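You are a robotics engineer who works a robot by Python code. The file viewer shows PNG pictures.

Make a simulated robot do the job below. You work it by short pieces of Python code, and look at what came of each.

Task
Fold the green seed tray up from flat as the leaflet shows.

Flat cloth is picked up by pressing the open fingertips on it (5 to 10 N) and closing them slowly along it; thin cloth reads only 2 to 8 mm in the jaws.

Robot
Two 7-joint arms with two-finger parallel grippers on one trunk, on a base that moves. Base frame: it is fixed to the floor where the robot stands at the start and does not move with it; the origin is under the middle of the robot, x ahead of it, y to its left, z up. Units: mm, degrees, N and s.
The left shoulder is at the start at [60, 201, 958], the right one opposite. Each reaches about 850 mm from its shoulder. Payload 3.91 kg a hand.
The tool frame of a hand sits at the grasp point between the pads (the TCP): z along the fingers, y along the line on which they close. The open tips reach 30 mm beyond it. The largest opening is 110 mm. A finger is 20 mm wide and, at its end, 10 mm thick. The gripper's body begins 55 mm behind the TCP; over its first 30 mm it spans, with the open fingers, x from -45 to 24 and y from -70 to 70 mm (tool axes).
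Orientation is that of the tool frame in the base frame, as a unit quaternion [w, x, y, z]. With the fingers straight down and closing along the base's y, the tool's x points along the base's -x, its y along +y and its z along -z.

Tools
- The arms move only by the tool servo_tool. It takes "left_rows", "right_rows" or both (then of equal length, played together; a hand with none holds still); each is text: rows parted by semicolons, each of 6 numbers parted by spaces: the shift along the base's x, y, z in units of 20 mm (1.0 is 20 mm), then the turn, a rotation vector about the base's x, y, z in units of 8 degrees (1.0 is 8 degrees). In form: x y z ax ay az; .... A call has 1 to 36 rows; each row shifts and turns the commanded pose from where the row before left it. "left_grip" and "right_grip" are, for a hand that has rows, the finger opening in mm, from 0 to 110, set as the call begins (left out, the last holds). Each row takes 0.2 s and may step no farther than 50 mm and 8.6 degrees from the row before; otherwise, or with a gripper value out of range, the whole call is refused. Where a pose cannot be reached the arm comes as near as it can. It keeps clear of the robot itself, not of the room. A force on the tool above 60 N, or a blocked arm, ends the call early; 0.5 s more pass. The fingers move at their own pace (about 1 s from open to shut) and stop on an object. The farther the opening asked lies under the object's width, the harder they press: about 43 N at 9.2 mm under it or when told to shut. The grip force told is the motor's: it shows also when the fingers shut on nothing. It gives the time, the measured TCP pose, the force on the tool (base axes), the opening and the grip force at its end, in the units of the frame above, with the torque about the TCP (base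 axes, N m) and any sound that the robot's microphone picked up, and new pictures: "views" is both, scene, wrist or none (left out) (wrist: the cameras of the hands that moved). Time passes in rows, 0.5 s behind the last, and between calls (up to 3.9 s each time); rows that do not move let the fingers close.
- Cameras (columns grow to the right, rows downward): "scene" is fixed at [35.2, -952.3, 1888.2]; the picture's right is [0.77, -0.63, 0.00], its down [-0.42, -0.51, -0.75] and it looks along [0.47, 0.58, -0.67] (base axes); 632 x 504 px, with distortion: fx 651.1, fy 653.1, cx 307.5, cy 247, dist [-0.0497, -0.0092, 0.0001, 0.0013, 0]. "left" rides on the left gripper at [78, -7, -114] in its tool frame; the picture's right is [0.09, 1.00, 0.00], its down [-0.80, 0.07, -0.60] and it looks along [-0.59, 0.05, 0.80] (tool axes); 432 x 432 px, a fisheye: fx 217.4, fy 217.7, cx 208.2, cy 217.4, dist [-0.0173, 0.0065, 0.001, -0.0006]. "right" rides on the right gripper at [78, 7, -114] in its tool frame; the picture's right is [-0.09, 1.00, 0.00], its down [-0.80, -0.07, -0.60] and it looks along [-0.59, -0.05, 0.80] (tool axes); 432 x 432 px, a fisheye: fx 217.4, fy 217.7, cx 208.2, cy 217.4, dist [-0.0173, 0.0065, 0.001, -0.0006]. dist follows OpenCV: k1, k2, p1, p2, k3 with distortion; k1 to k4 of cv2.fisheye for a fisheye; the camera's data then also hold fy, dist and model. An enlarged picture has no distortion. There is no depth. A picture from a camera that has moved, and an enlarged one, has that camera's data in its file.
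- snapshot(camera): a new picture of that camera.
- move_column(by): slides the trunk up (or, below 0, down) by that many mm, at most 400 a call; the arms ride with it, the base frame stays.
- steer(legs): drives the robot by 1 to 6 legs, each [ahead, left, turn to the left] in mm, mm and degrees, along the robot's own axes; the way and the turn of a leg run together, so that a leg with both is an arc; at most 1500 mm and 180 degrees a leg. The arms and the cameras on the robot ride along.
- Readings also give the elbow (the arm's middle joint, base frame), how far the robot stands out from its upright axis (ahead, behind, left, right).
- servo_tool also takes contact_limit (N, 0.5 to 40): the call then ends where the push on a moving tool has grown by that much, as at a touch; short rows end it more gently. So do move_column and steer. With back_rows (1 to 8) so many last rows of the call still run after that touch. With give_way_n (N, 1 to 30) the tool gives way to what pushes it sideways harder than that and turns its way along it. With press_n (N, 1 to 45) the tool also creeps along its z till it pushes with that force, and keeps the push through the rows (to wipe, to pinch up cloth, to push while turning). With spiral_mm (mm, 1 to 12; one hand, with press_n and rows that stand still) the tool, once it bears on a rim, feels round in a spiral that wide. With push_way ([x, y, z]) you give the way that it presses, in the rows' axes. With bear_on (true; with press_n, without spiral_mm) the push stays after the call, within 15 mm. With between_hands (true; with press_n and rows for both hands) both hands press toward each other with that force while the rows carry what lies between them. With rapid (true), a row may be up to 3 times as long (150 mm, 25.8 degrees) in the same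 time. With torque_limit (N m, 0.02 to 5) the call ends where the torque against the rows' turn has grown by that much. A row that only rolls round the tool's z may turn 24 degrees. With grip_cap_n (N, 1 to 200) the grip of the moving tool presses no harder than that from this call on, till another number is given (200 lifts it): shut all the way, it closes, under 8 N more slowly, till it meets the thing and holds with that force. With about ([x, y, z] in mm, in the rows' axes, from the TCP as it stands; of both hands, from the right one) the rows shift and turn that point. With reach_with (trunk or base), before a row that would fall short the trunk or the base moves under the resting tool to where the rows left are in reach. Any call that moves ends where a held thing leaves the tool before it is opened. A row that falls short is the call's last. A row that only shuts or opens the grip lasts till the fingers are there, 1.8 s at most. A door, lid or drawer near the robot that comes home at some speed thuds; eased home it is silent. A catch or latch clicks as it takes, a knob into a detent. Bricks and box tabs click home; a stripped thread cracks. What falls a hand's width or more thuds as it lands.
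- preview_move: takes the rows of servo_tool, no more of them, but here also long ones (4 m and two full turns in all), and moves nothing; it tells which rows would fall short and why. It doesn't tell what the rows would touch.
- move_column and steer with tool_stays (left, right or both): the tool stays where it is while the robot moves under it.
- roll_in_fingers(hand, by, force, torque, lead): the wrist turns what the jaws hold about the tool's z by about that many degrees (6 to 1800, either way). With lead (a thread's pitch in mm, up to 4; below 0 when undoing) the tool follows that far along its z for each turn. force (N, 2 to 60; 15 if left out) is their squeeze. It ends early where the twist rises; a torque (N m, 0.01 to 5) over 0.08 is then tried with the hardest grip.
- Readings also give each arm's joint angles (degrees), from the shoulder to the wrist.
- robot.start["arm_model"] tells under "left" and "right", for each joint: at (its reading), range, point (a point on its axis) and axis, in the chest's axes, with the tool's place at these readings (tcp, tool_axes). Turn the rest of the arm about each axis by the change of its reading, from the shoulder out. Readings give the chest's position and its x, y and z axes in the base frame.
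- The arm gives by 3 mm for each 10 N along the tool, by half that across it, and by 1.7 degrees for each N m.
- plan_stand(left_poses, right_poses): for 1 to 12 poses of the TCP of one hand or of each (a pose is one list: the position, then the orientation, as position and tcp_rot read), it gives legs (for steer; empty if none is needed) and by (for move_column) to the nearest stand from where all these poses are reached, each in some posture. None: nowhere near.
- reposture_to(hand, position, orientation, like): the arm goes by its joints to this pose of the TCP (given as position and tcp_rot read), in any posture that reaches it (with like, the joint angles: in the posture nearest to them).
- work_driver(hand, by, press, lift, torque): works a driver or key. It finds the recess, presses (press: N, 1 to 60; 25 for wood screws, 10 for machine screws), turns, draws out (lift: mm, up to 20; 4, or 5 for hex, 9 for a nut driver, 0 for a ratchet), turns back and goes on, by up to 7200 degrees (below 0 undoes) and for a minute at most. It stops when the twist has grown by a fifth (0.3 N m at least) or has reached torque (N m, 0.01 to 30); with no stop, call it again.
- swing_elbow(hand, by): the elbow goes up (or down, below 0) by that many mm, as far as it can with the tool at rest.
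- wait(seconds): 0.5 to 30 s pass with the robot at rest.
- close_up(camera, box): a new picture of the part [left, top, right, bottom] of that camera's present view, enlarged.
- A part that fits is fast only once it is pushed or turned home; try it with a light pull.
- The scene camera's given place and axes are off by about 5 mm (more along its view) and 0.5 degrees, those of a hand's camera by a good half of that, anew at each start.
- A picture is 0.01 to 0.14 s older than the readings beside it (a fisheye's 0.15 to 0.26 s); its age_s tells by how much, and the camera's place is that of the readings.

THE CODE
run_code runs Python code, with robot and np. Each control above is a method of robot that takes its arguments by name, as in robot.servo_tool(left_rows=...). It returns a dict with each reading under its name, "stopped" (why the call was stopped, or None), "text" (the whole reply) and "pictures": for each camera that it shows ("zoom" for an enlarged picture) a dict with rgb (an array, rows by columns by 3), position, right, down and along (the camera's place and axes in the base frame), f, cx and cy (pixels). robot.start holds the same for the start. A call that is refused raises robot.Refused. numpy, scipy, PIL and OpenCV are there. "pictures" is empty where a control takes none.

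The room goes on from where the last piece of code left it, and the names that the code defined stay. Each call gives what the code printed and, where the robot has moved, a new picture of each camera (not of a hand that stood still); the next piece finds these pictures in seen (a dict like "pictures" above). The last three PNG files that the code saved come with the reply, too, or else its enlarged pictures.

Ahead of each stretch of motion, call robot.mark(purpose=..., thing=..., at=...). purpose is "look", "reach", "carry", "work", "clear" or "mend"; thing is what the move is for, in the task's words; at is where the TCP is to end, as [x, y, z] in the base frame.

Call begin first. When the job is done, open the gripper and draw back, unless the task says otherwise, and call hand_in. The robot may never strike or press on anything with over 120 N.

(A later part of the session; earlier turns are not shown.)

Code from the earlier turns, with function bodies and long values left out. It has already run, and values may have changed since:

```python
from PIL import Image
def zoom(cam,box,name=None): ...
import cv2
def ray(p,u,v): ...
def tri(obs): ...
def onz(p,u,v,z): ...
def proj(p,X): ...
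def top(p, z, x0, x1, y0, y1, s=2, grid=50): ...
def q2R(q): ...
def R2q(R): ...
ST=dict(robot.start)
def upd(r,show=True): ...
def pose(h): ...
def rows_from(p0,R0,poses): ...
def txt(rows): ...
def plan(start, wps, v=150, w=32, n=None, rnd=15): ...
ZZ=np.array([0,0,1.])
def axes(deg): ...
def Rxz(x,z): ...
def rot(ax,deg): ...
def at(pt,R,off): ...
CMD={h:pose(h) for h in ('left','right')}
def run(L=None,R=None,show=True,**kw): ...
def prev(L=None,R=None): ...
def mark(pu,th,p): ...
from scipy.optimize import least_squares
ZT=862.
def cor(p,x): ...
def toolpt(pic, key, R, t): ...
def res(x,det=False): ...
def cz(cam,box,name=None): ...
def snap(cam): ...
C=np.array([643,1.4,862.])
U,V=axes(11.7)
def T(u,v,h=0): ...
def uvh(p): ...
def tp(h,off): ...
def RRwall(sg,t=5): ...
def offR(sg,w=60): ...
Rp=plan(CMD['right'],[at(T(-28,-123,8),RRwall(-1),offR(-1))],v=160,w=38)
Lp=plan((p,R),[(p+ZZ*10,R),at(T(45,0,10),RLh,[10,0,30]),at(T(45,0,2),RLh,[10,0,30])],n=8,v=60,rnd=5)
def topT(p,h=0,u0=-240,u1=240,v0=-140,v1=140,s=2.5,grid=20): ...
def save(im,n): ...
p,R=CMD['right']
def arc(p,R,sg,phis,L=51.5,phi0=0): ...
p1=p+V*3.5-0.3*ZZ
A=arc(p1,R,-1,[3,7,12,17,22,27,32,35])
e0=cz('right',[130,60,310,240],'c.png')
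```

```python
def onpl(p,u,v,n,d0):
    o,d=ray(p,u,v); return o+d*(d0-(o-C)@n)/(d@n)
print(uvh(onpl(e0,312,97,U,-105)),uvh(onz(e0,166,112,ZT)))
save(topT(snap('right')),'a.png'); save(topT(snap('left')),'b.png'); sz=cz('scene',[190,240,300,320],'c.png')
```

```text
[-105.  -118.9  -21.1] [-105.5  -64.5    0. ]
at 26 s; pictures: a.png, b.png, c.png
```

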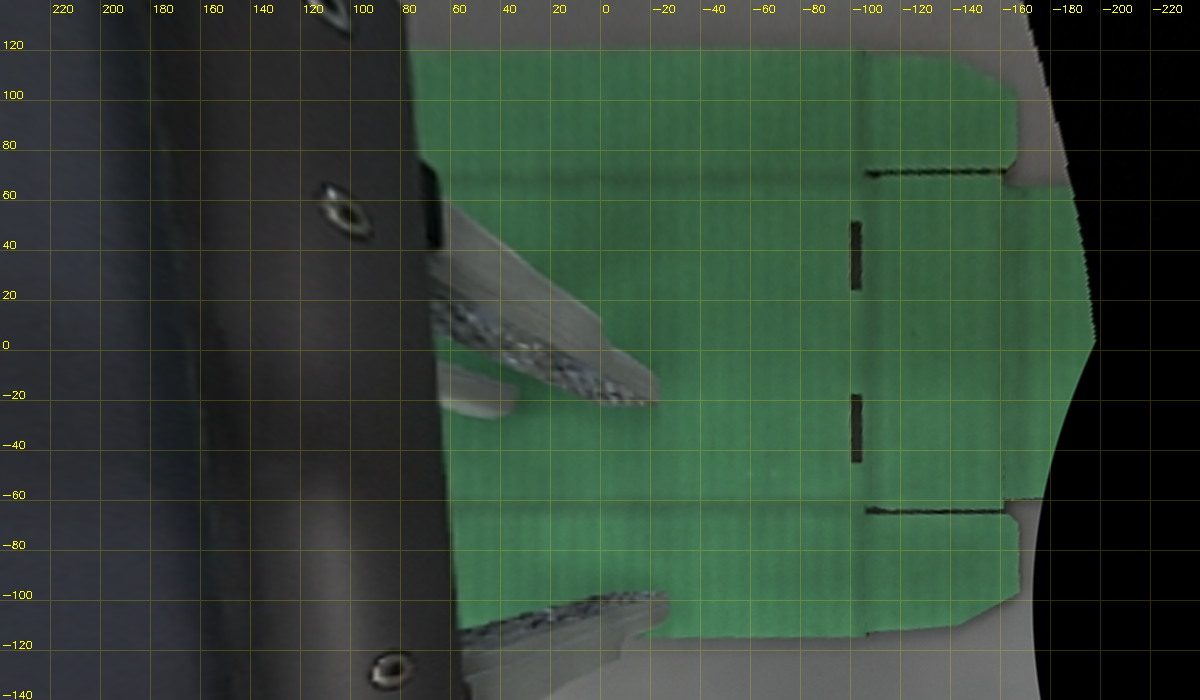

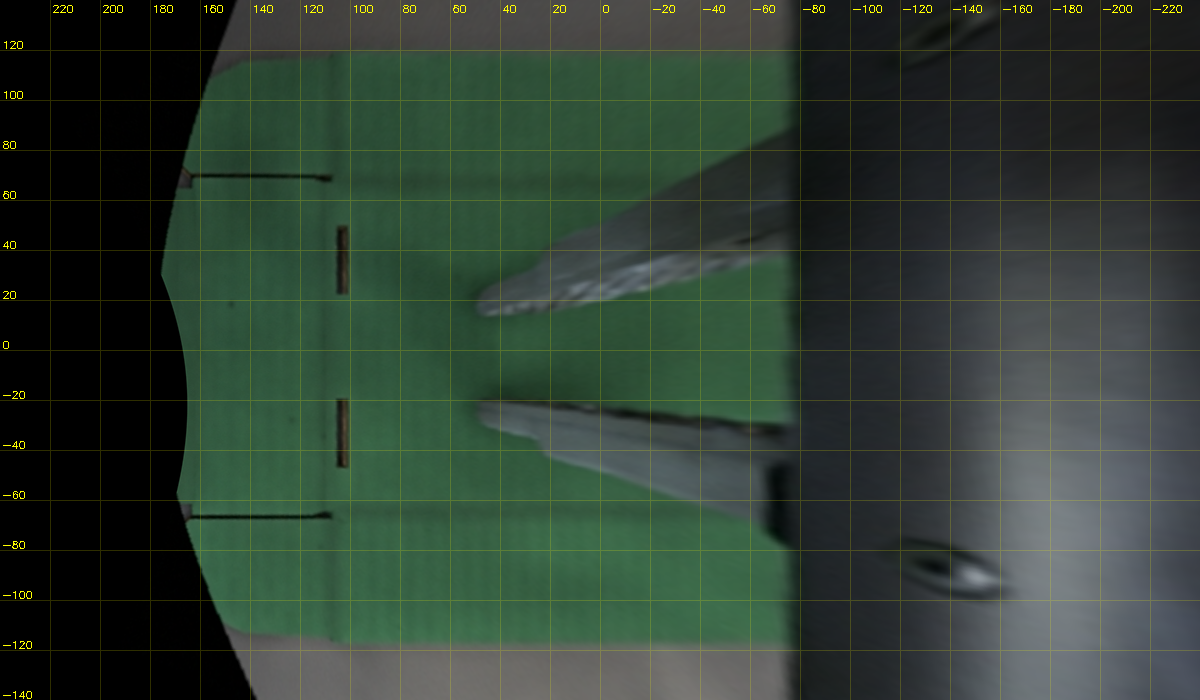

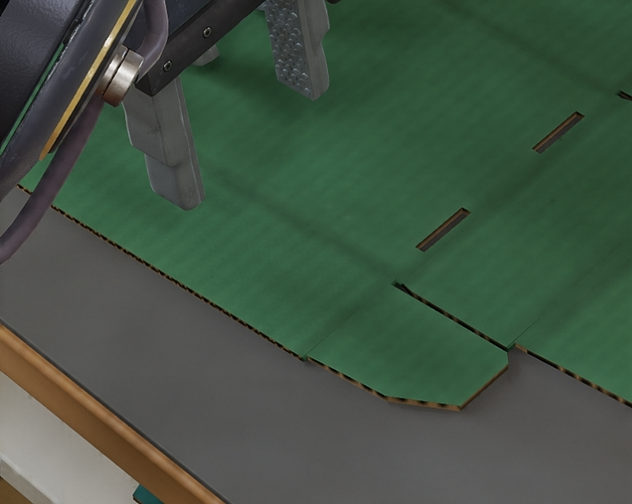

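```python
C=C+V*1.9+U*0.5; ANG=11.7+0.65; U,V=axes(ANG)
def Ft(h): f=np.array(ST[h+'_ft_force']); return np.array([f@U,f@V,f[2]]).round(1)
Rw=RRwall(-1,4)
Rp=plan(CMD['right'],[at(T(-12,-122,14),Rw,offR(-1)),at(T(-10,-122,2),Rw,offR(-1))],v=50,rnd=5)
ext=[at(T(-10,sg*v,h),Rw,offR(sg)) for sg,v,h in ((-1,119,-1),(-1,100,35),(-1,67,50),(-1,38,40))]
if prev(None,Rp+ext):
    mark('mend','near long wall of the green seed tray',Rp[-1][0])
    r=run(R=Rp+[(Rp[-1][0]-ZZ*2,Rw)]*3)
    print(tp('right',offR(-1)),Ft('right'),ST['right_ft_torque'])
    e0=cz('right',[225,160,285,215],'b.png'); sz=cz('scene',[195,262,235,294],'c.png')
```

```text
every row is in reach
L [629.5, 49.9, 893.6] F [-1.8, 2.2, 21.2] w 32.4 0.1
R [554.8, -29.3, 895.5] F [0.4, -0.5, -0.2] w 60.3 0.0
  stopped: None | time: 27.6 | right joints allow a turn about the tool's z of: [300.0, -140.0]
   right off aim [-0.1 -1.7  1.5] [ 0.3 -0.2 -0.2] elbow [368.4, -253.8, 1240.5] q [-15.5, 32.9, 20.2, 101.3, -34.0, 59.7, -48.8]
[ -11.4 -122.3    1.4] [-0.6  0.3 -0.2] [-0.03, 0.02, -0.02]
at 28 s; pictures: scene, right, b.png, c.png
```

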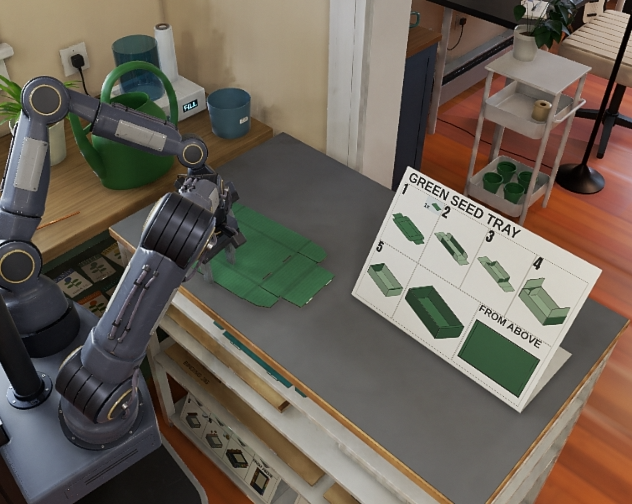

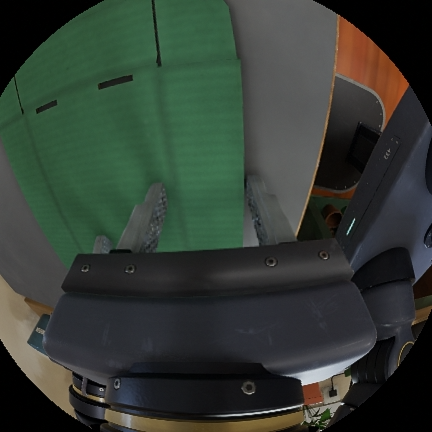

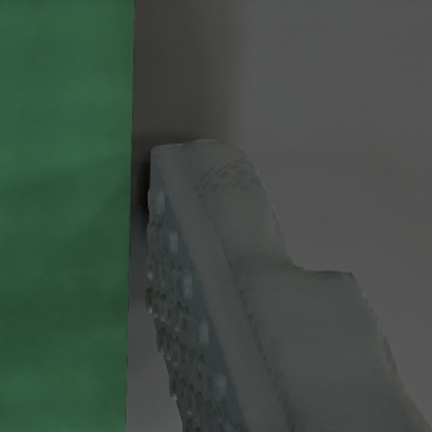

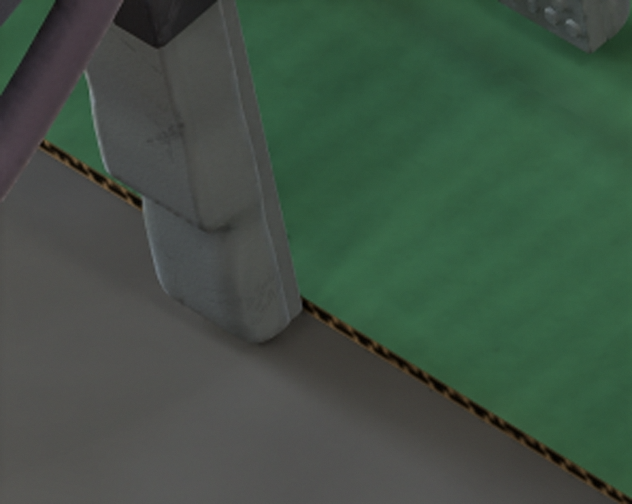

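```python
p,R=CMD['right']
p1=p+V*1.8-1.4*ZZ
mark('work','near long wall of the green seed tray',p1)
r=run(R=[(p-1.4*ZZ,R)]+[(p1,R)]*5,press_n=8,push_way=list(V))
print(tp('right',offR(-1)),Ft('right'),ST['right_ft_torque'],Ft('left'),ST['left_ft_torque'])
save(topT(snap('right')),'a.png'); e0=cz('right',[225,160,285,215],'b.png'); sz=cz('scene',[195,262,235,294],'c.png')
```

```text
L [630.7, 50.4, 893.7] F [-1.7, 2.8, 22.0] w 32.4 0.1
R [559.6, -30.4, 894.2] F [-6.4, -1.5, -0.4] w 61.1 3.6
  stopped: None | time: 29.0 | right joints allow a turn about the tool's z of: [300.0, -140.0]
   right off aim [ 2.9 -3.2  1.6] [-0.1  0.5 -0. ] elbow [373.4, -250.5, 1237.1] q [-15.3, 34.0, 20.0, 100.0, -33.9, 60.5, -49.5]
[ -13.7 -118.3    0.4] [-0.1 -6.6 -0.4] [-0.04, 0.22, 0.0] [ 3.1 -1.1 22. ] [0.0, 0.05, 0.11]
at 29 s; pictures: scene, right, a.png, b.png, c.png
```

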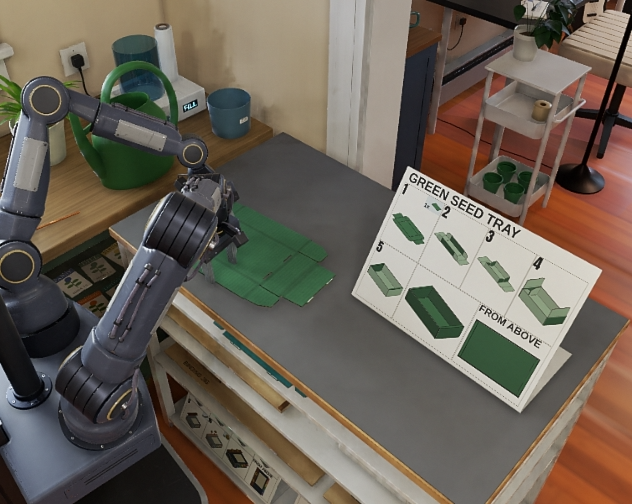

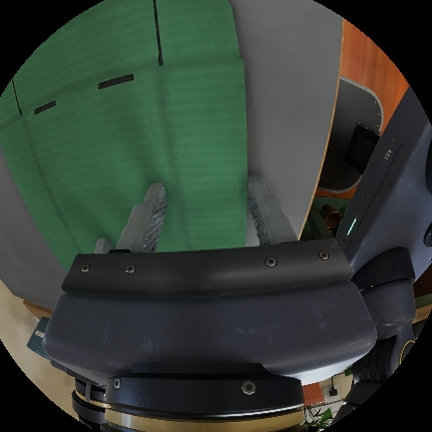

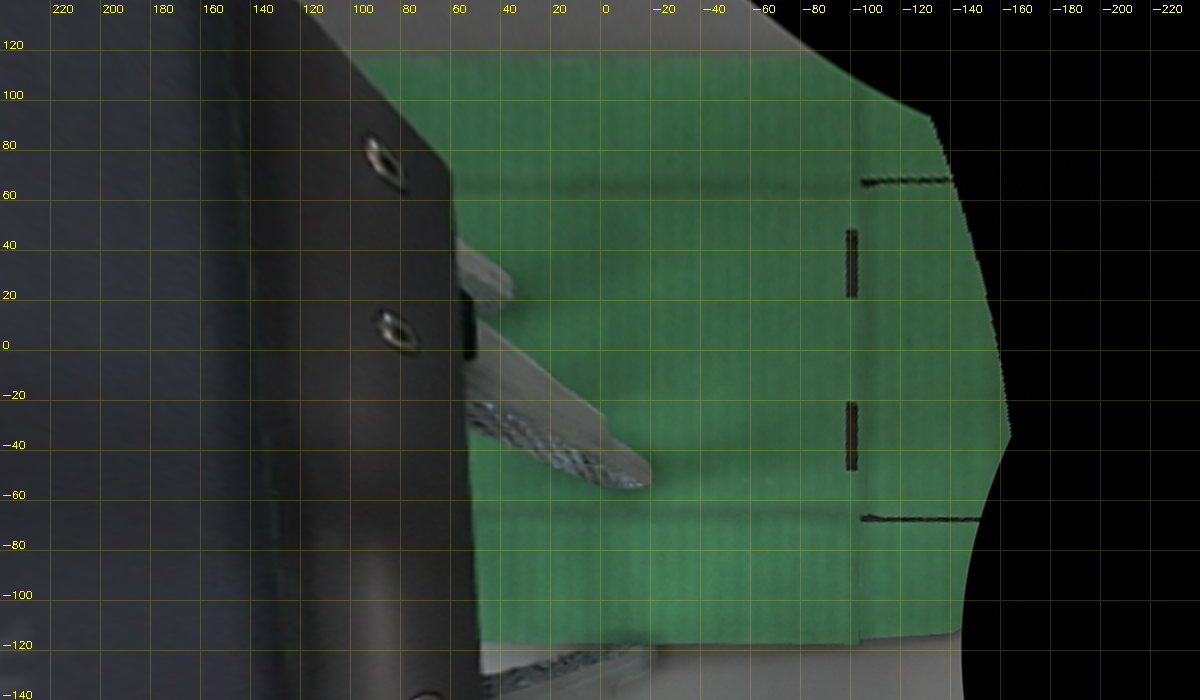

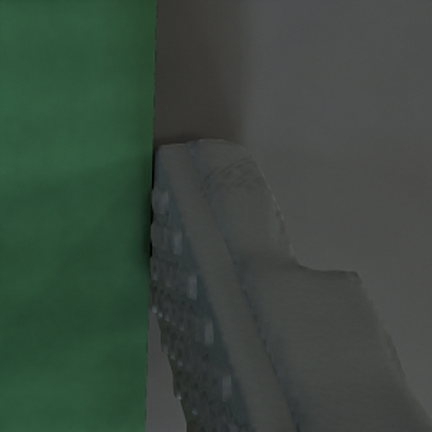

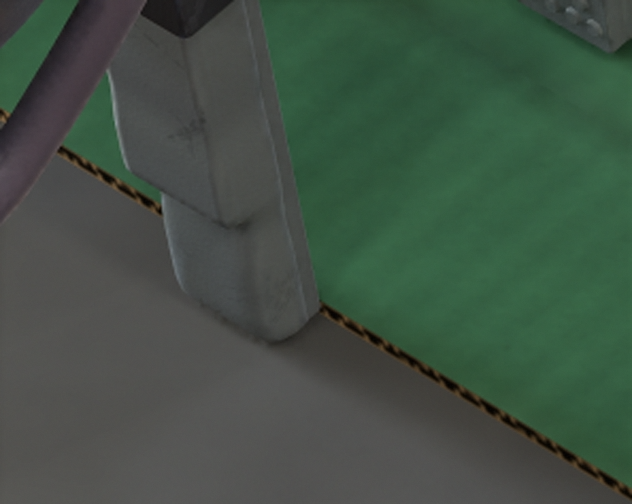

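```python
p,R=CMD['right']; P_edge=p.copy()
A=arc(p,R,-1,[0,0,1.5,3,5,7])
mark('work','near long wall of the green seed tray',A[-1][0])
r=run(R=A,press_n=10,push_way=list(V))
print(tp('right',offR(-1)),Ft('right'),ST['right_ft_torque'],Ft('left'),ST['left_ft_torque'])
save(topT(snap('right')),'a.png'); e0=cz('right',[225,160,285,215],'b.png'); sz=cz('scene',[195,255,285,320],'c.png')
```

```text
L [631.2, 50.4, 893.7] F [-0.8, 3.0, 23.6] w 32.4 0.0
R [565.9, -26.4, 899.1] F [-0.2, 0.4, 0.8] w 60.5 0.0
  stopped: None | time: 30.7 | right joints allow a turn about the tool's z of: [300.0, -140.0]
   right off aim [ 5.9  3.9 -1.4] [ 0.2 -0.6 -0.1] elbow [373.1, -251.4, 1236.1] q [-15.5, 33.9, 20.2, 98.8, -33.8, 61.2, -49.9]
[ -11.  -110.9    5. ] [ 0.4 -0.1  0.8] [0.01, -0.01, 0.02] [ 3.1 -0.1 23.6] [0.03, 0.07, 0.13]
at 31 s; pictures: scene, right, a.png, b.png, c.png
```

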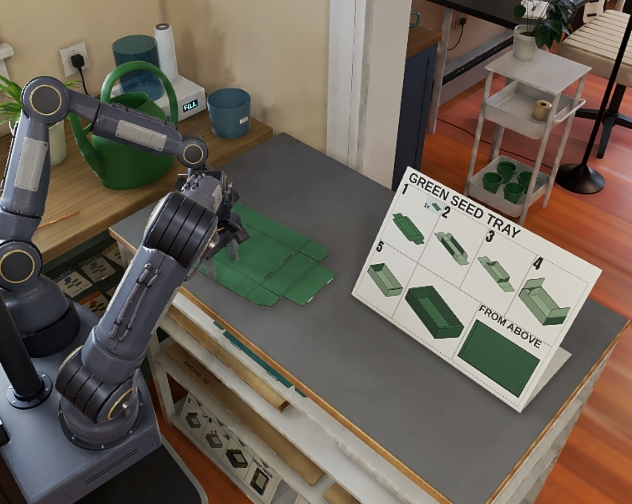

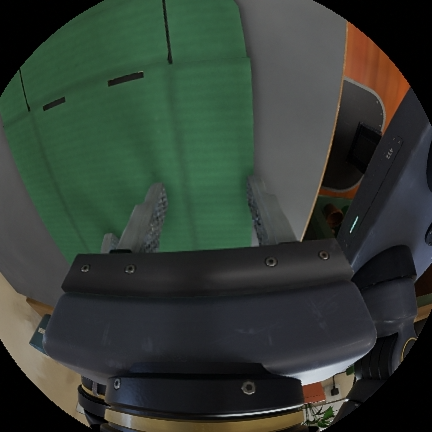

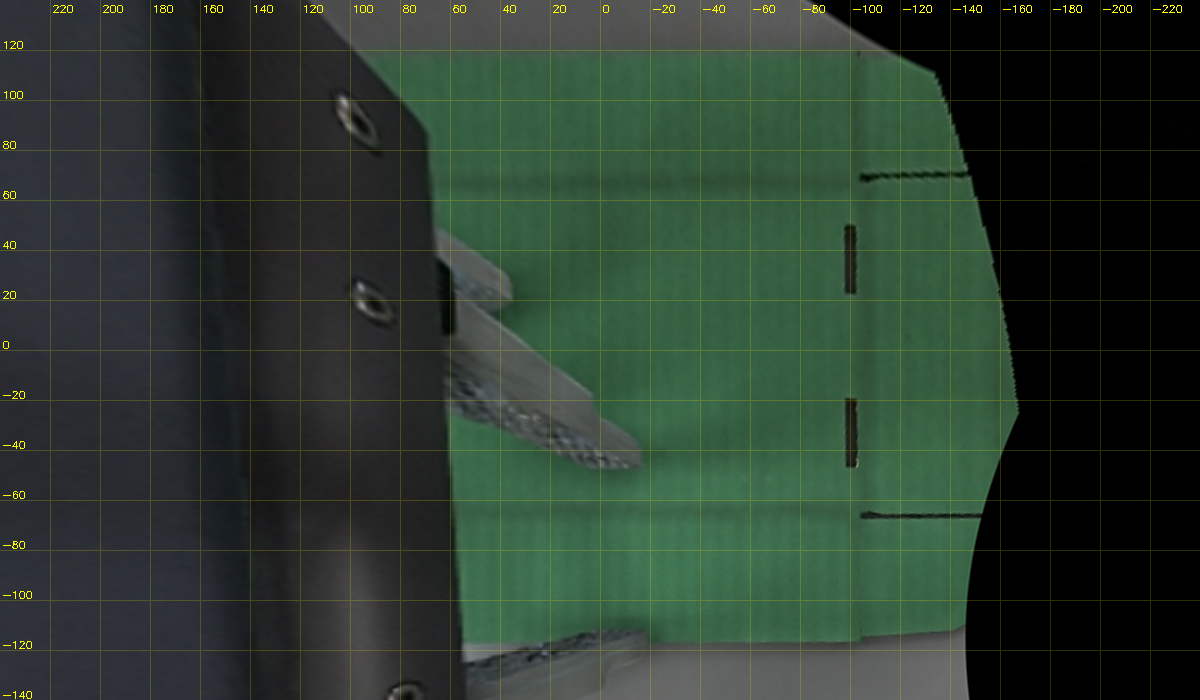

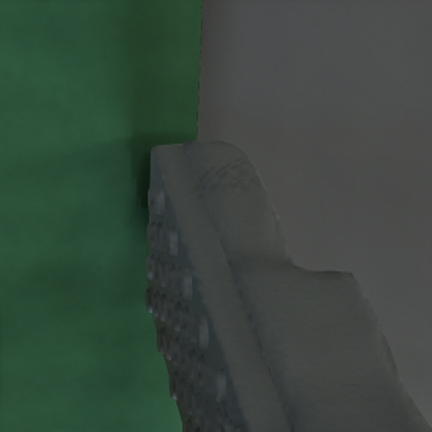

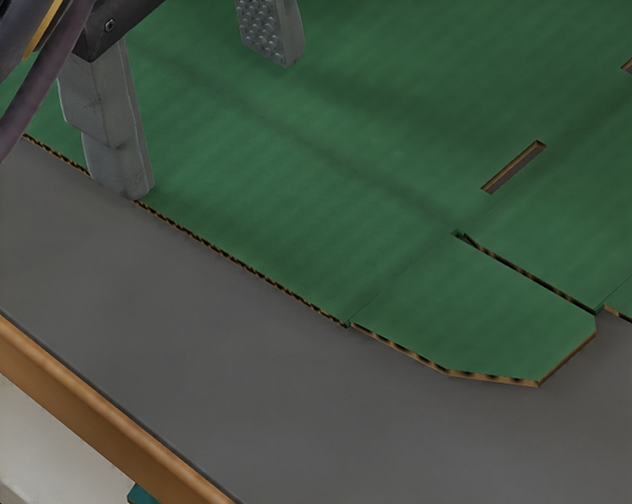

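```python
C=C+V*1.0+U*0.5; ANG+=0.3; U,V=axes(ANG)
Rw=RRwall(-1,4)
Rp=plan(CMD['right'],[at(T(0,-123,7),Rw,offR(-1)),at(T(10,-123,2),Rw,offR(-1))],v=40,rnd=3)
ext=[at(T(10,sg*v,h),Rw,offR(sg)) for sg,v,h in ((-1,119,-1),(-1,110,28),(-1,100,38),(-1,85,48),(-1,67,50),(-1,38,40))]
prev(None,Rp+ext)
mark('mend','near long wall of the green seed tray',ext[0][0])
r=run(L=[CMD['left']]*5,press_n=38,push_way=[0,0,-1],bear_on=True)
r=run(R=Rp+[(Rp[-1][0]-ZZ*3,Rw)]*3)
print(tp('right',offR(-1)),Ft('right'),ST['right_ft_torque'])
e0=cz('right',[225,160,285,215],'b.png'); sz=cz('scene',[185,255,225,287],'c.png')
```

```text
every row is in reach
L [631.1, 50.6, 893.6] F [-2.0, 3.7, 37.0] w 32.4 0.1
R [566.0, -27.4, 899.6] F [-0.7, -0.6, 0.2] w 60.5 0.1
  stopped: None | time: 31.9 | left joints allow a turn about the tool's z of: [150.0, -280.0]
   left off aim [2.3 0.8 0. ] [-0.5 -0.5  0.4] elbow [382.3, 292.3, 1220.5] q [-1.0, 34.9, 18.2, 93.7, -10.1, 47.2, -57.3]
L [631.2, 50.6, 893.6] F [-1.2, 3.3, 37.2] w 32.4 0.1
R [549.0, -9.1, 894.2] F [0.7, 0.3, 0.3] w 60.5 0.0
  stopped: None | time: 33.6 | right joints allow a turn about the tool's z of: [290.0, -140.0]
   right off aim [-1.6 -1.   1.2] [-0.2  0.1 -0.1] elbow [374.2, -237.4, 1241.3] q [-18.2, 34.8, 20.3, 100.1, -34.2, 60.7, -46.5]
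[   9.3 -124.9    0.3] [0.1 0.7 0.3] [0.01, 0.0, 0.01]
at 34 s; pictures: scene, right, b.png, c.png
```

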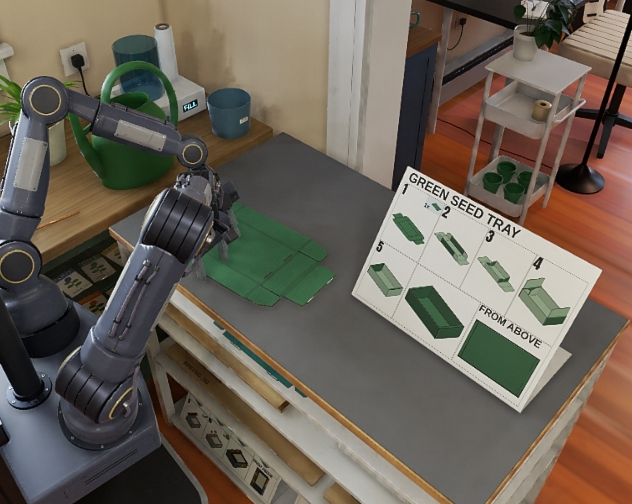

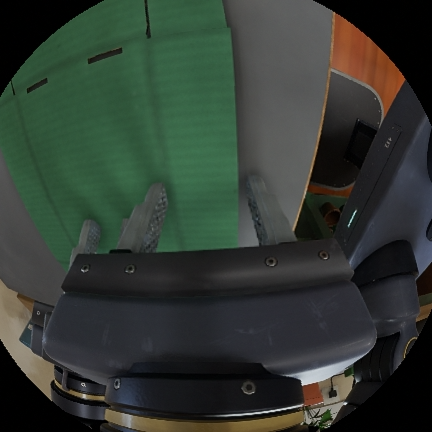

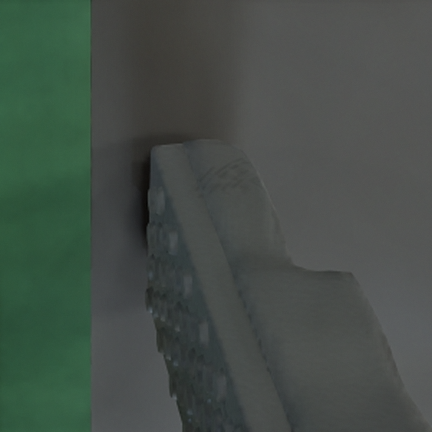

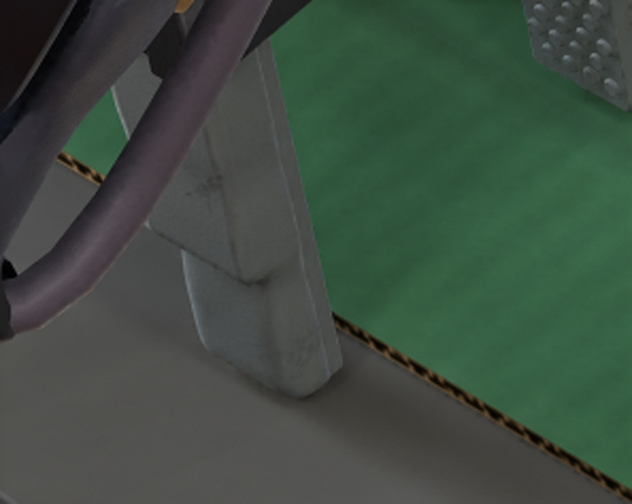

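```python
p,R=CMD['right']
p1=p+V*5-1.6*ZZ
mark('work','near long wall of the green seed tray',p1)
r=run(R=[(p-1.6*ZZ,R),(p-1.6*ZZ+3*V,R)]+[(p1,R)]*5,press_n=16,push_way=list(V))
print(tp('right',offR(-1)),Ft('right'),ST['right_ft_torque'],Ft('left'),ST['left_ft_torque'])
e0=cz('right',[225,160,285,215],'b.png'); sz=cz('scene',[185,255,225,287],'c.png')
```

```text
L [631.6, 50.0, 893.5] F [2.3, 4.8, 37.4] w 32.4 0.0
R [559.2, -6.7, 892.2] F [-14.6, -4.5, -0.2] w 62.2 6.8
  stopped: None | time: 35.3 | right joints allow a turn about the tool's z of: [190.0, -120.0]
   right off aim [3.7 0.3 0.8] [-0.7  1.4  0.1] elbow [384.8, -232.9, 1233.4] q [-17.9, 37.1, 20.2, 96.9, -33.7, 62.6, -48.1]
[   9.2 -115.1   -1.1] [ -1.2 -15.2  -0.2] [-0.11, 0.36, -0.01] [ 4.2  3.3 37.4] [-0.04, 0.23, 0.12]
at 35 s; pictures: scene, right, b.png, c.png
```

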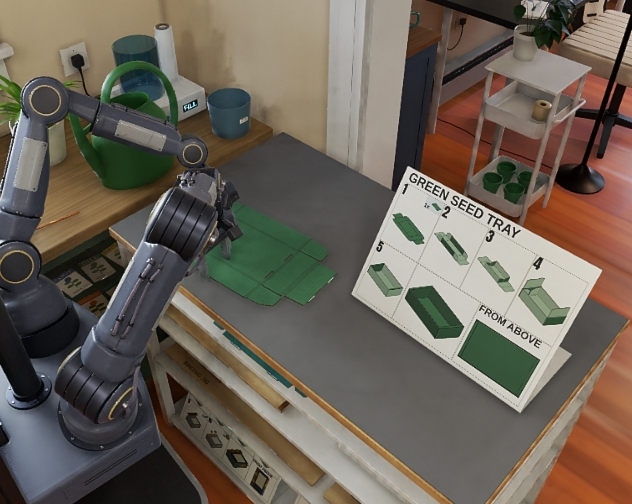

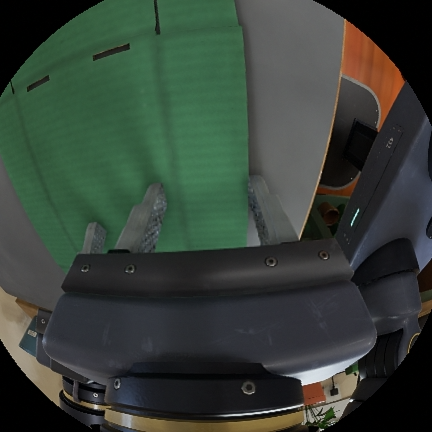

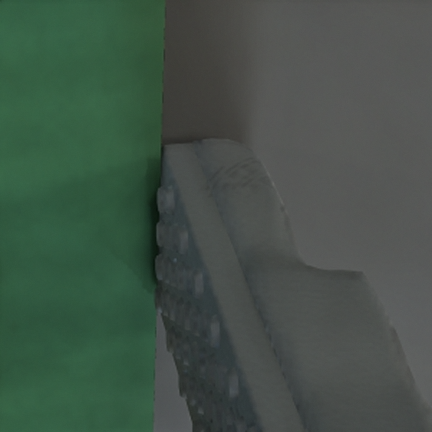

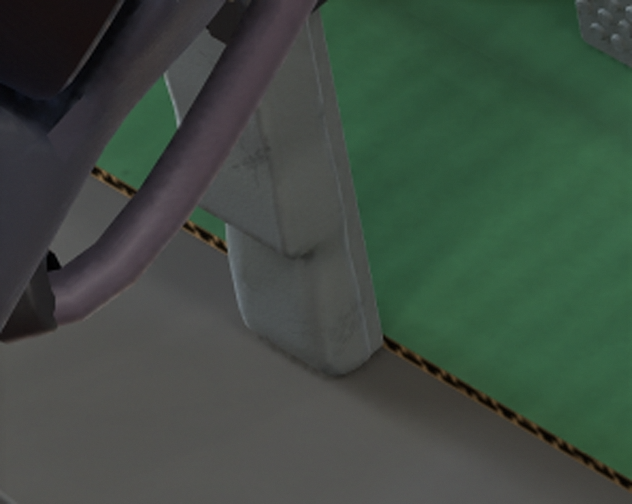

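```python
p,R=CMD['right']; P_edge=p.copy(); sz0=sz
A=arc(p,R,-1,[1,2,3.3,3.3,3.3])
r=run(R=A)
print(tp('right',offR(-1)),Ft('right'),ST['right_ft_torque'],Ft('left'),ST['left_ft_torque'])
e0=cz('right',[225,160,285,215],'b.png'); sz=cz('scene',[185,255,225,287],'c.png')
```

```text
L [631.7, 50.0, 893.5] F [2.4, 4.5, 38.1] w 32.4 0.0
R [559.3, -6.4, 893.6] F [-13.1, -3.7, -1.0] w 62.2 7.4
  stopped: None | time: 36.4 | right joints allow a turn about the tool's z of: [190.0, -120.0]
   right off aim [ 0.   0.3 -1.6] [ 0.1 -0.1  0. ] elbow [384.4, -234.8, 1230.2] q [-18.0, 36.9, 20.2, 96.9, -33.7, 62.7, -48.1]
[   9.6 -114.9    0.3] [ -0.7 -13.6  -1. ] [-0.07, 0.37, 0.04] [ 3.9  3.3 38.1] [-0.04, 0.2, 0.12]
at 36 s; pictures: scene, b.png, c.png
```

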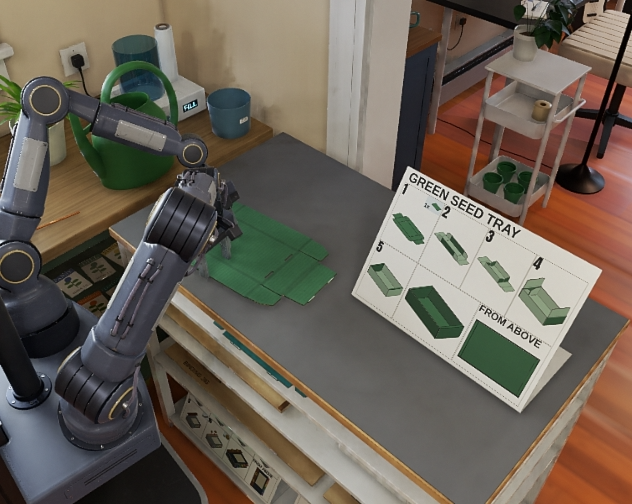

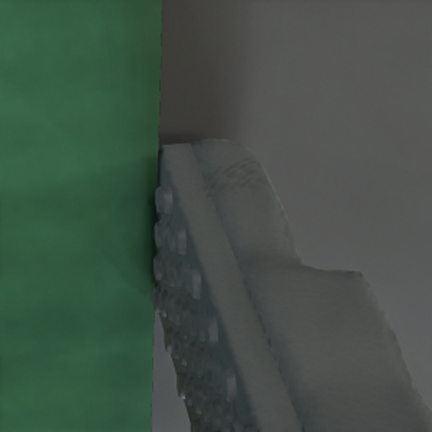

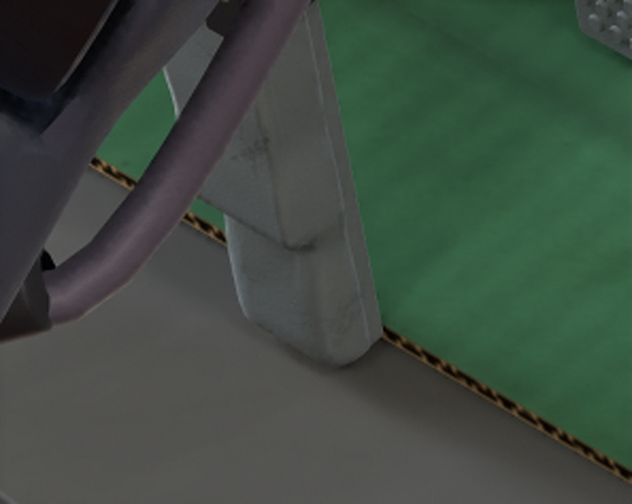

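```python
p,R=CMD['right']
A=arc(p,R,-1,[6,10,15,20,25,30,35,40,44,46],L=49.5,phi0=3.3)
mark('work','near long wall of the green seed tray',A[-1][0])
r=run(R=A)
print(tp('right',offR(-1)),Ft('right'),ST['right_ft_torque'],Ft('left'),ST['left_ft_torque'])
e0=cz('right',[225,160,285,215],'b.png'); sz=cz('scene',[160,180,300,320],'c.png')
```

```text
L [631.9, 50.0, 893.5] F [-0.6, 4.2, 38.3] w 32.4 0.0
R [580.7, -2.2, 928.9] F [-0.2, 0.1, -0.8] w 60.2 0.1
  stopped: None | time: 39.1 | right joints allow a turn about the tool's z of: [190.0, -130.0]
   right off aim [6.7 1.2 1. ] [ 0.5 -1.3  0. ] elbow [382.4, -232.8, 1235.1] q [-18.6, 36.4, 20.9, 90.3, -32.6, 68.0, -50.7]
[  9.  -92.4  35. ] [ 0.1 -0.2 -0.8] [-0.02, -0.01, 0.01] [ 4.2  0.3 38.3] [0.0, 0.19, 0.13]
at 39 s; pictures: scene, right, b.png, c.png
```

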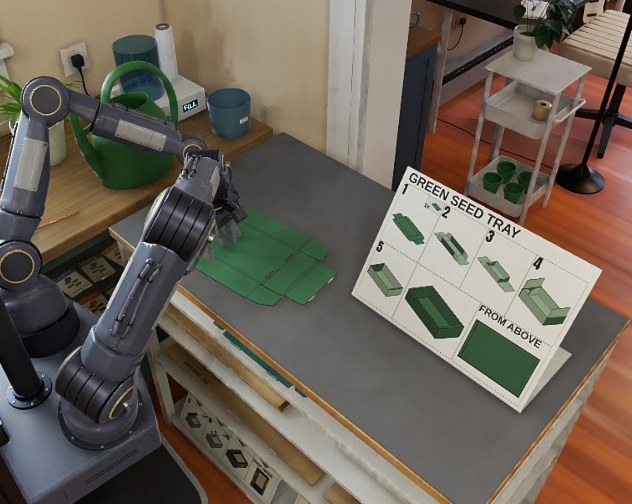

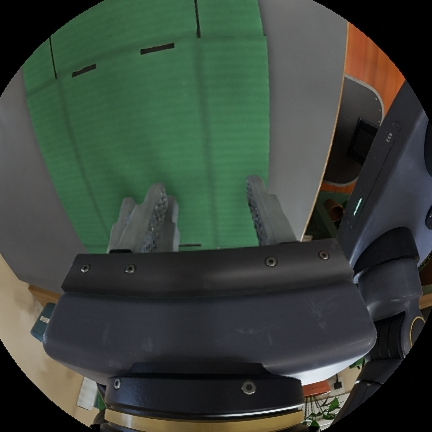

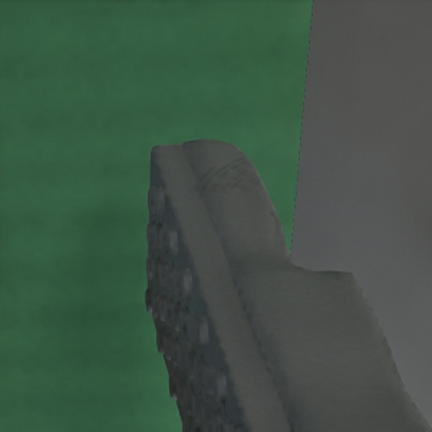

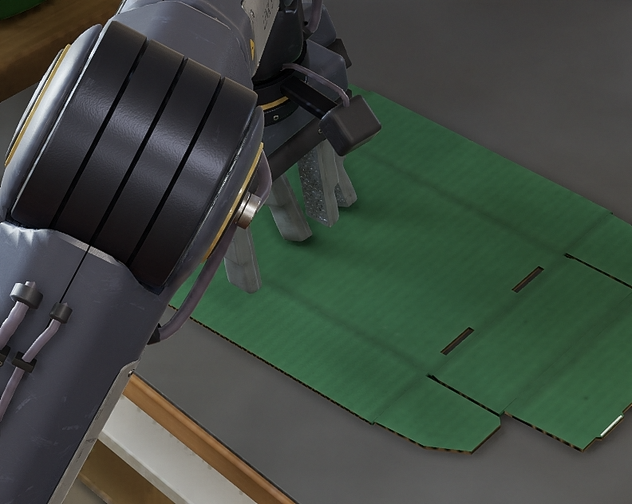

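```python
pr_=snap('right')
save(topT(pr_,-3,v0=-260,v1=140,s=2),'a.png')
sz=cz('scene',[150,190,350,350]); save(topT(sz,0,v0=-260,v1=140,s=2),'b.png')
_=cz('scene',[160,270,240,335],'c.png')
```

```text
at 39 s; pictures: a.png, b.png, c.png
```

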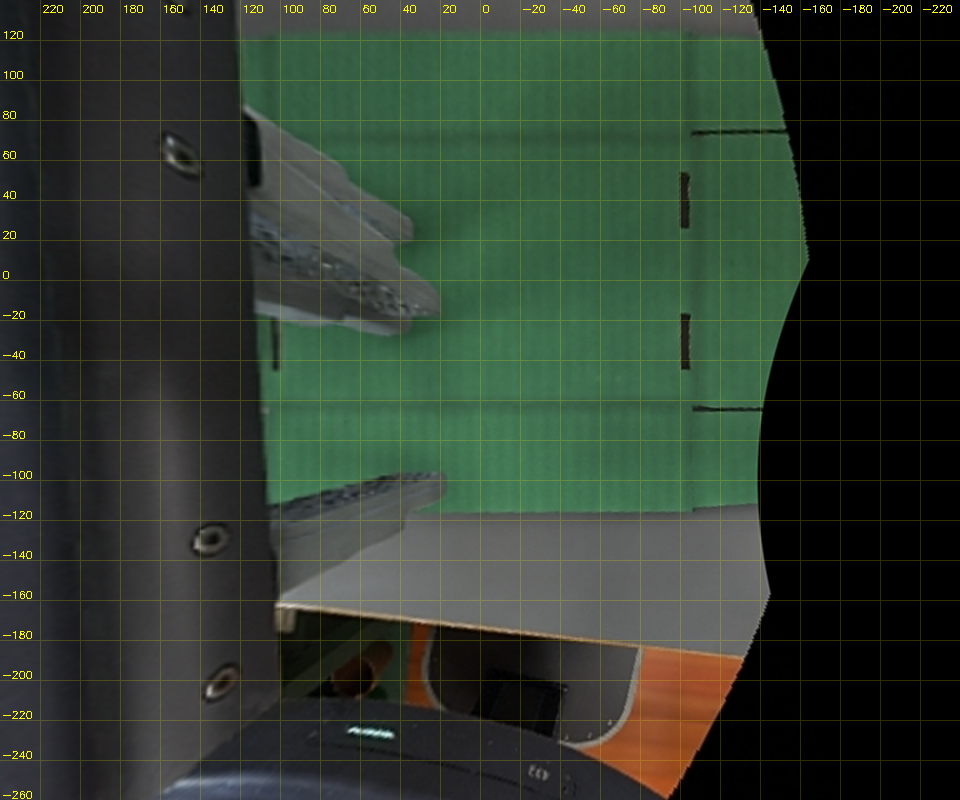

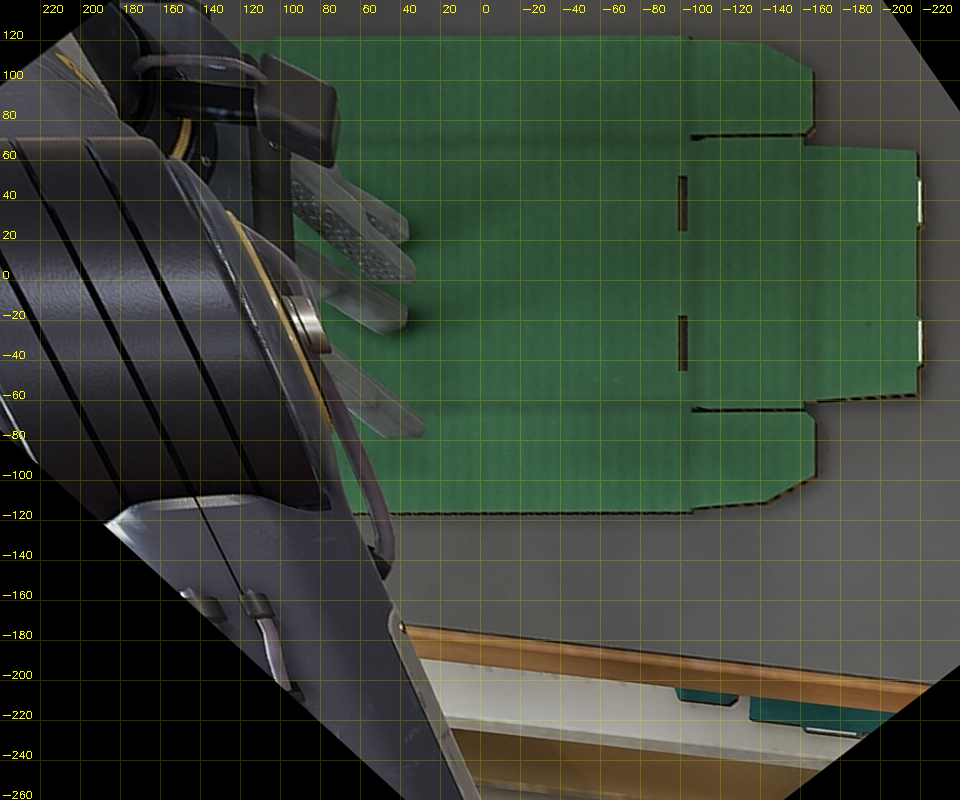

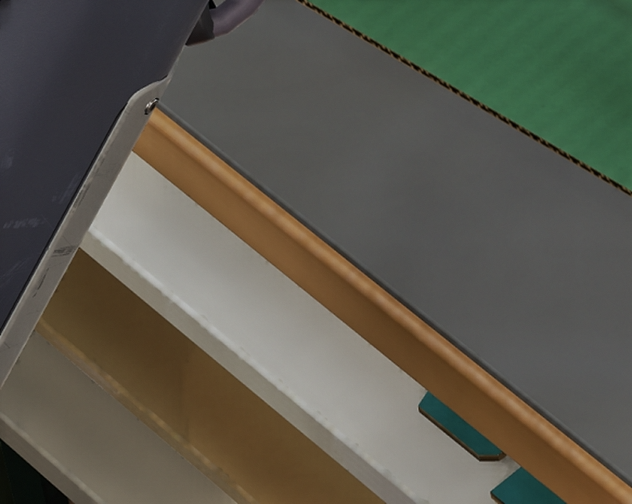

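```python
Rw=RRwall(-1,25); o80=offR(-1,80)
Rp=plan(CMD['right'],[at(T(-22,-194,12),rot(U,0)*RRwall(-1,22),o80),at(T(-22,-192,-19),Rw,o80)],v=90,rnd=8)
if prev(None,Rp):
    mark('mend','near long wall of the green seed tray',Rp[-1][0])
    # the aim stood about 6.7 mm inward and 1.3 deg off the pose read under load
    CMD['right']=pose('right'); Rp=plan(CMD['right'],[at(T(-22,-194,12),RRwall(-1,22),o80),at(T(-22,-192,-19),Rw,o80)],v=90,rnd=8)
    r=run(R=Rp,right_grip=80)
    print(tp('right',o80),Ft('right'))
    p,R=CMD['left']; tg=p-92*V-4*U
    Lp=[(p+4*ZZ,R),(p+6*ZZ,R)]+plan((p+6*ZZ,R),[(tg+6*ZZ,R)],v=50)
    if prev(Lp):
        mark('carry','green seed tray',tg)
        r=run(L=Lp,press_n=18,push_way=[0,0,-1],bear_on=True)
        print(tp('left',[10,0,30]),Ft('left'),Ft('right'))
save(topT(snap('right'),0,v0=-260,v1=140,s=2),'a.png'); save(topT(snap('left'),0,v0=-260,v1=140,s=2),'b.png')
```

```text
every row is in reach
L [631.9, 50.0, 893.5] F [0.5, 3.8, 37.9] w 32.4 0.0
R [484.4, -55.4, 885.4] F [-0.8, 0.3, -0.2] w 80.4 0.1
  stopped: None | time: 41.3 | right joints allow a turn about the tool's z of: [280.0, -160.0]
   right off aim [-1.7 -0.  -1.7] [ 0.  -0.1 -0. ] elbow [279.7, -278.5, 1276.8] q [-23.3, 16.2, 15.2, 131.4, -58.7, 35.5, -19.4]
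[ -21.6 -193.6  -20.8] [ 0.5 -0.7 -0.2]
every row is in reach
L [544.1, 27.5, 895.3] F [5.6, 4.0, 16.7] w 32.3 0.1
R [485.9, -55.7, 885.8] F [0.4, -0.2, 0.0] w 80.4 0.1
  stopped: None | time: 44.4 | left joints allow a turn about the tool's z of: [170.0, -280.0]
   left off aim [ 1.9  1.  -4.3] [ 0.4 -0.1 -0.2] elbow [335.8, 292.9, 1249.4] q [-5.9, 25.5, 18.9, 111.2, -10.2, 38.7, -49.5]
[ 42.8 -93.5   1.9] [ 2.7  6.3 16.7] [-0.3  0.3  0. ]
at 44 s; pictures: scene, right, left, a.png, b.png
```

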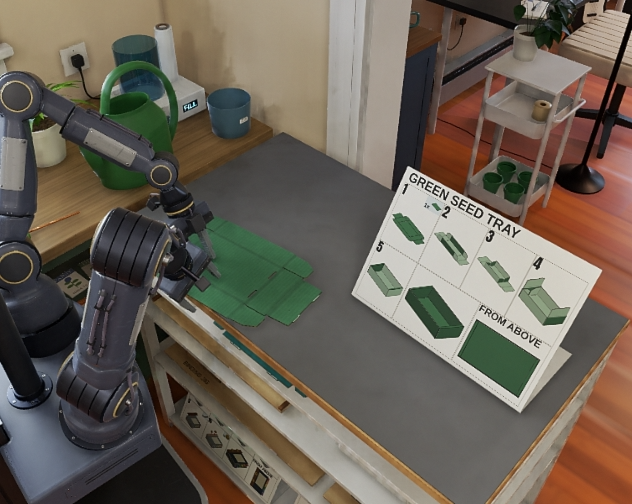

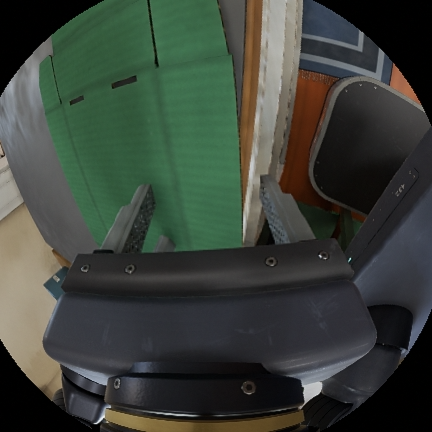

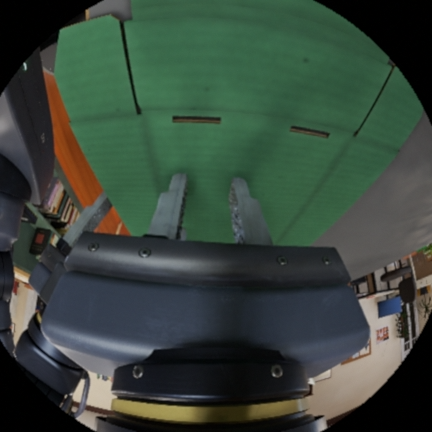

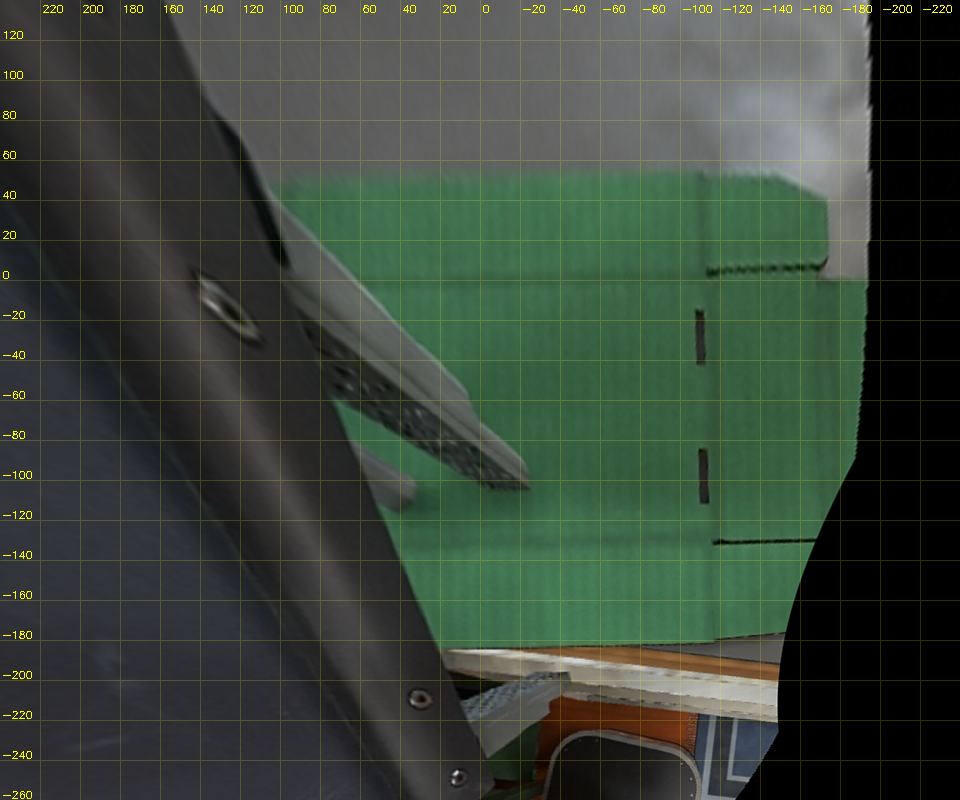

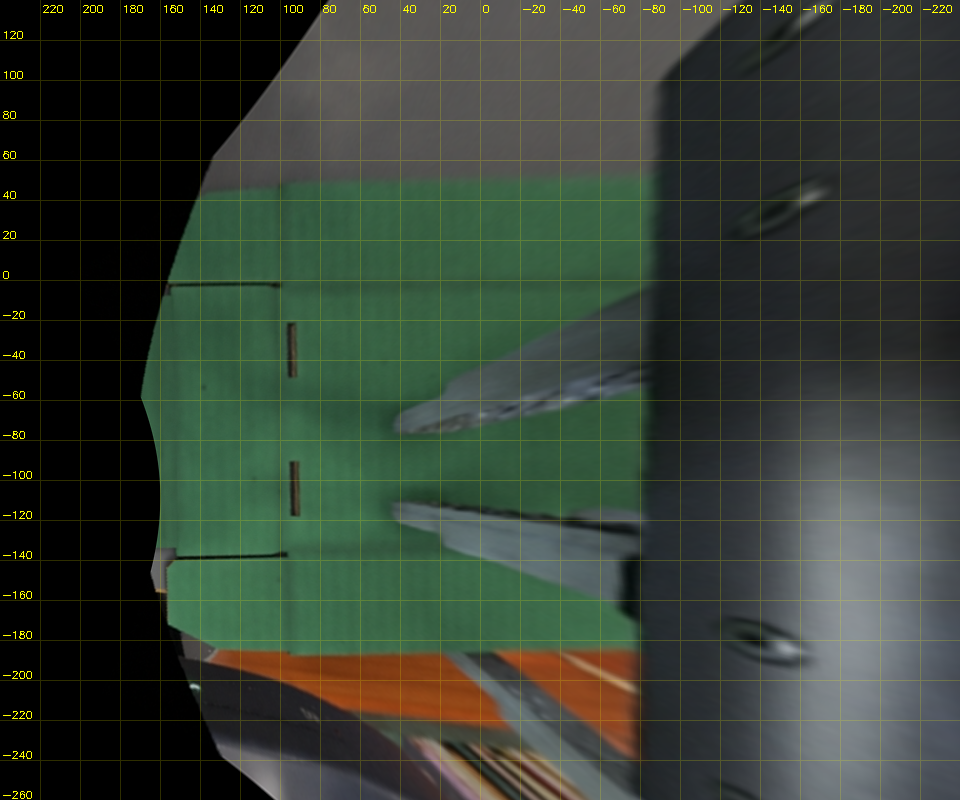

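```python
p,R=CMD['left']; tg=p-21*V
mark('carry','green seed tray',tg)
r=run(L=plan((p,R),[(tg,R)],v=40),press_n=16,push_way=[0,0,-1],show=False)
print(tp('left',[10,0,30]),Ft('left'),Ft('right'))
def fitframe(obs,setit=True):
    # obs: [(base point,(u,v))]
    global C,U,V,ANG
    def f(x):
        u_,v_=axes(x[2]); return np.concatenate([(np.r_[x[:2],0]+a_*u_+b_*v_-P)[:2] for P,(a_,b_) in obs])
    s_=least_squares(f,[C[0],C[1],ANG]); print('frame',s_.x.round(1),'res',np.abs(s_.fun).max().round(1))
    if setit: C=np.r_[s_.x[:2],ZT]; ANG=s_.x[2]; U,V=axes(ANG)
def slots(p,guess,rad=22):
    out=[]
    for (gu,gv),m in guess:
        im=topT(p,0,gu-rad,gu+rad,gv-rad-8,gv+rad+8,s=4,grid=10000).astype(float) if False else rect(p,gu-rad,gu+rad,gv-rad-8,gv+rad+8,4)
        g=im[...,1]/(im[...,0]+im[...,1]+im[...,2]+1); msk=(g<0.41).astype(np.uint8)
        n,lab,st,ce=cv2.connectedComponentsWithStats(cv2.morphologyEx(msk,cv2.MORPH_CLOSE,np.ones((5,5))))
        ok=[i for i in range(1,n) if 92<st[i,3]<126 and st[i,2]<45]
        if ok:
            c=ce[ok[0]]; out.append((T(gu+rad-c[0]/4,gv+rad+8-c[1]/4),m))
    return out
def rect(p,u0,u1,v0,v1,s,h=0):
    Vv,Uu=np.meshgrid(np.arange(v1,v0,-1/s),np.arange(u1,u0,-1/s),indexing='ij')
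    uv=proj(p,C+Uu.reshape(-1,1)*U+Vv.reshape(-1,1)*V+h*ZZ).astype(np.float32)
    return cv2.remap(p['rgb'],uv[:,0].reshape(Uu.shape),uv[:,1].reshape(Uu.shape),cv2.INTER_LINEAR).astype(float)
ob=slots(snap('left'),[((94,-50),(102,35)),((93,-120),(102,-35))])+slots(snap('right'),[((-110,-44),(-102,35)),((-111,-113),(-102,-35))])
print([(uvh(P),m) for P,m in ob]); fitframe(ob)
print(tp('left',[10,0,30]),tp('right',o80))
def est_cmd(h):
    p,R=pose(h); f=np.array(ST[h+'_ft_force']); z=R.apply([0,0,1.]); fa=z*(f@z)
    return (p-0.3*fa-0.3*(f-fa),R)
CMD['left']=est_cmd('left'); p,R=CMD['left']
RLh=rot(V,-25)*Rxz(U,-ZZ)
Lp=plan((p,R),[(pose('left')[0]+ZZ*6,R),at(T(47,3,7),RLh,[10,0,30]),at(T(47,3,-1),RLh,[10,0,30])],v=50,rnd=3)
mark('work','green seed tray (hold its floor down)',Lp[-1][0])
r=run(L=Lp,show=False); r=run(L=[CMD['left']]*3,press_n=22,push_way=[0,0,-1],bear_on=True)
print(tp('left',[10,0,30]),Ft('left'))
save(topT(snap('right'),0,v0=-160,v1=140,s=2),'a.png')
```

```text
[  41.  -114.9    0.6] [ 2.2  5.7 14.4] [-0.5 -0.   0.5]
[(array([ 92.7, -52. ,   0. ]), (102, 35)), (array([  90.5, -120.6,    0. ]), (102, -35)), (array([-110.9,  -45.4,    0. ]), (-102, 35)), (array([-112.9, -113.3,    0. ]), (-102, -35))]
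frame [567.1 -25.   14.6] res 1.0
[ 52.2 -30.4   0.6] [  -8.5 -109.9  -20.4]
L [554.5, 25.2, 893.3] F [-3.8, 0.5, 23.1] w 32.3 0.0
R [485.5, -55.9, 885.4] F [0.4, -0.2, 0.8] w 80.3 0.0
  stopped: None | time: 48.2 | left joints allow a turn about the tool's z of: [170.0, -280.0]
   left off aim [-2.7  0.5  0.9] [-0.1 -0.  -0.1] elbow [342.6, 288.3, 1248.0] q [-6.1, 26.5, 18.1, 109.8, -10.0, 37.9, -47.5]
[48.1  0.5 -0.1] [ 1.4 -3.6 23.1]
at 48 s; pictures: scene, left, a.png
```

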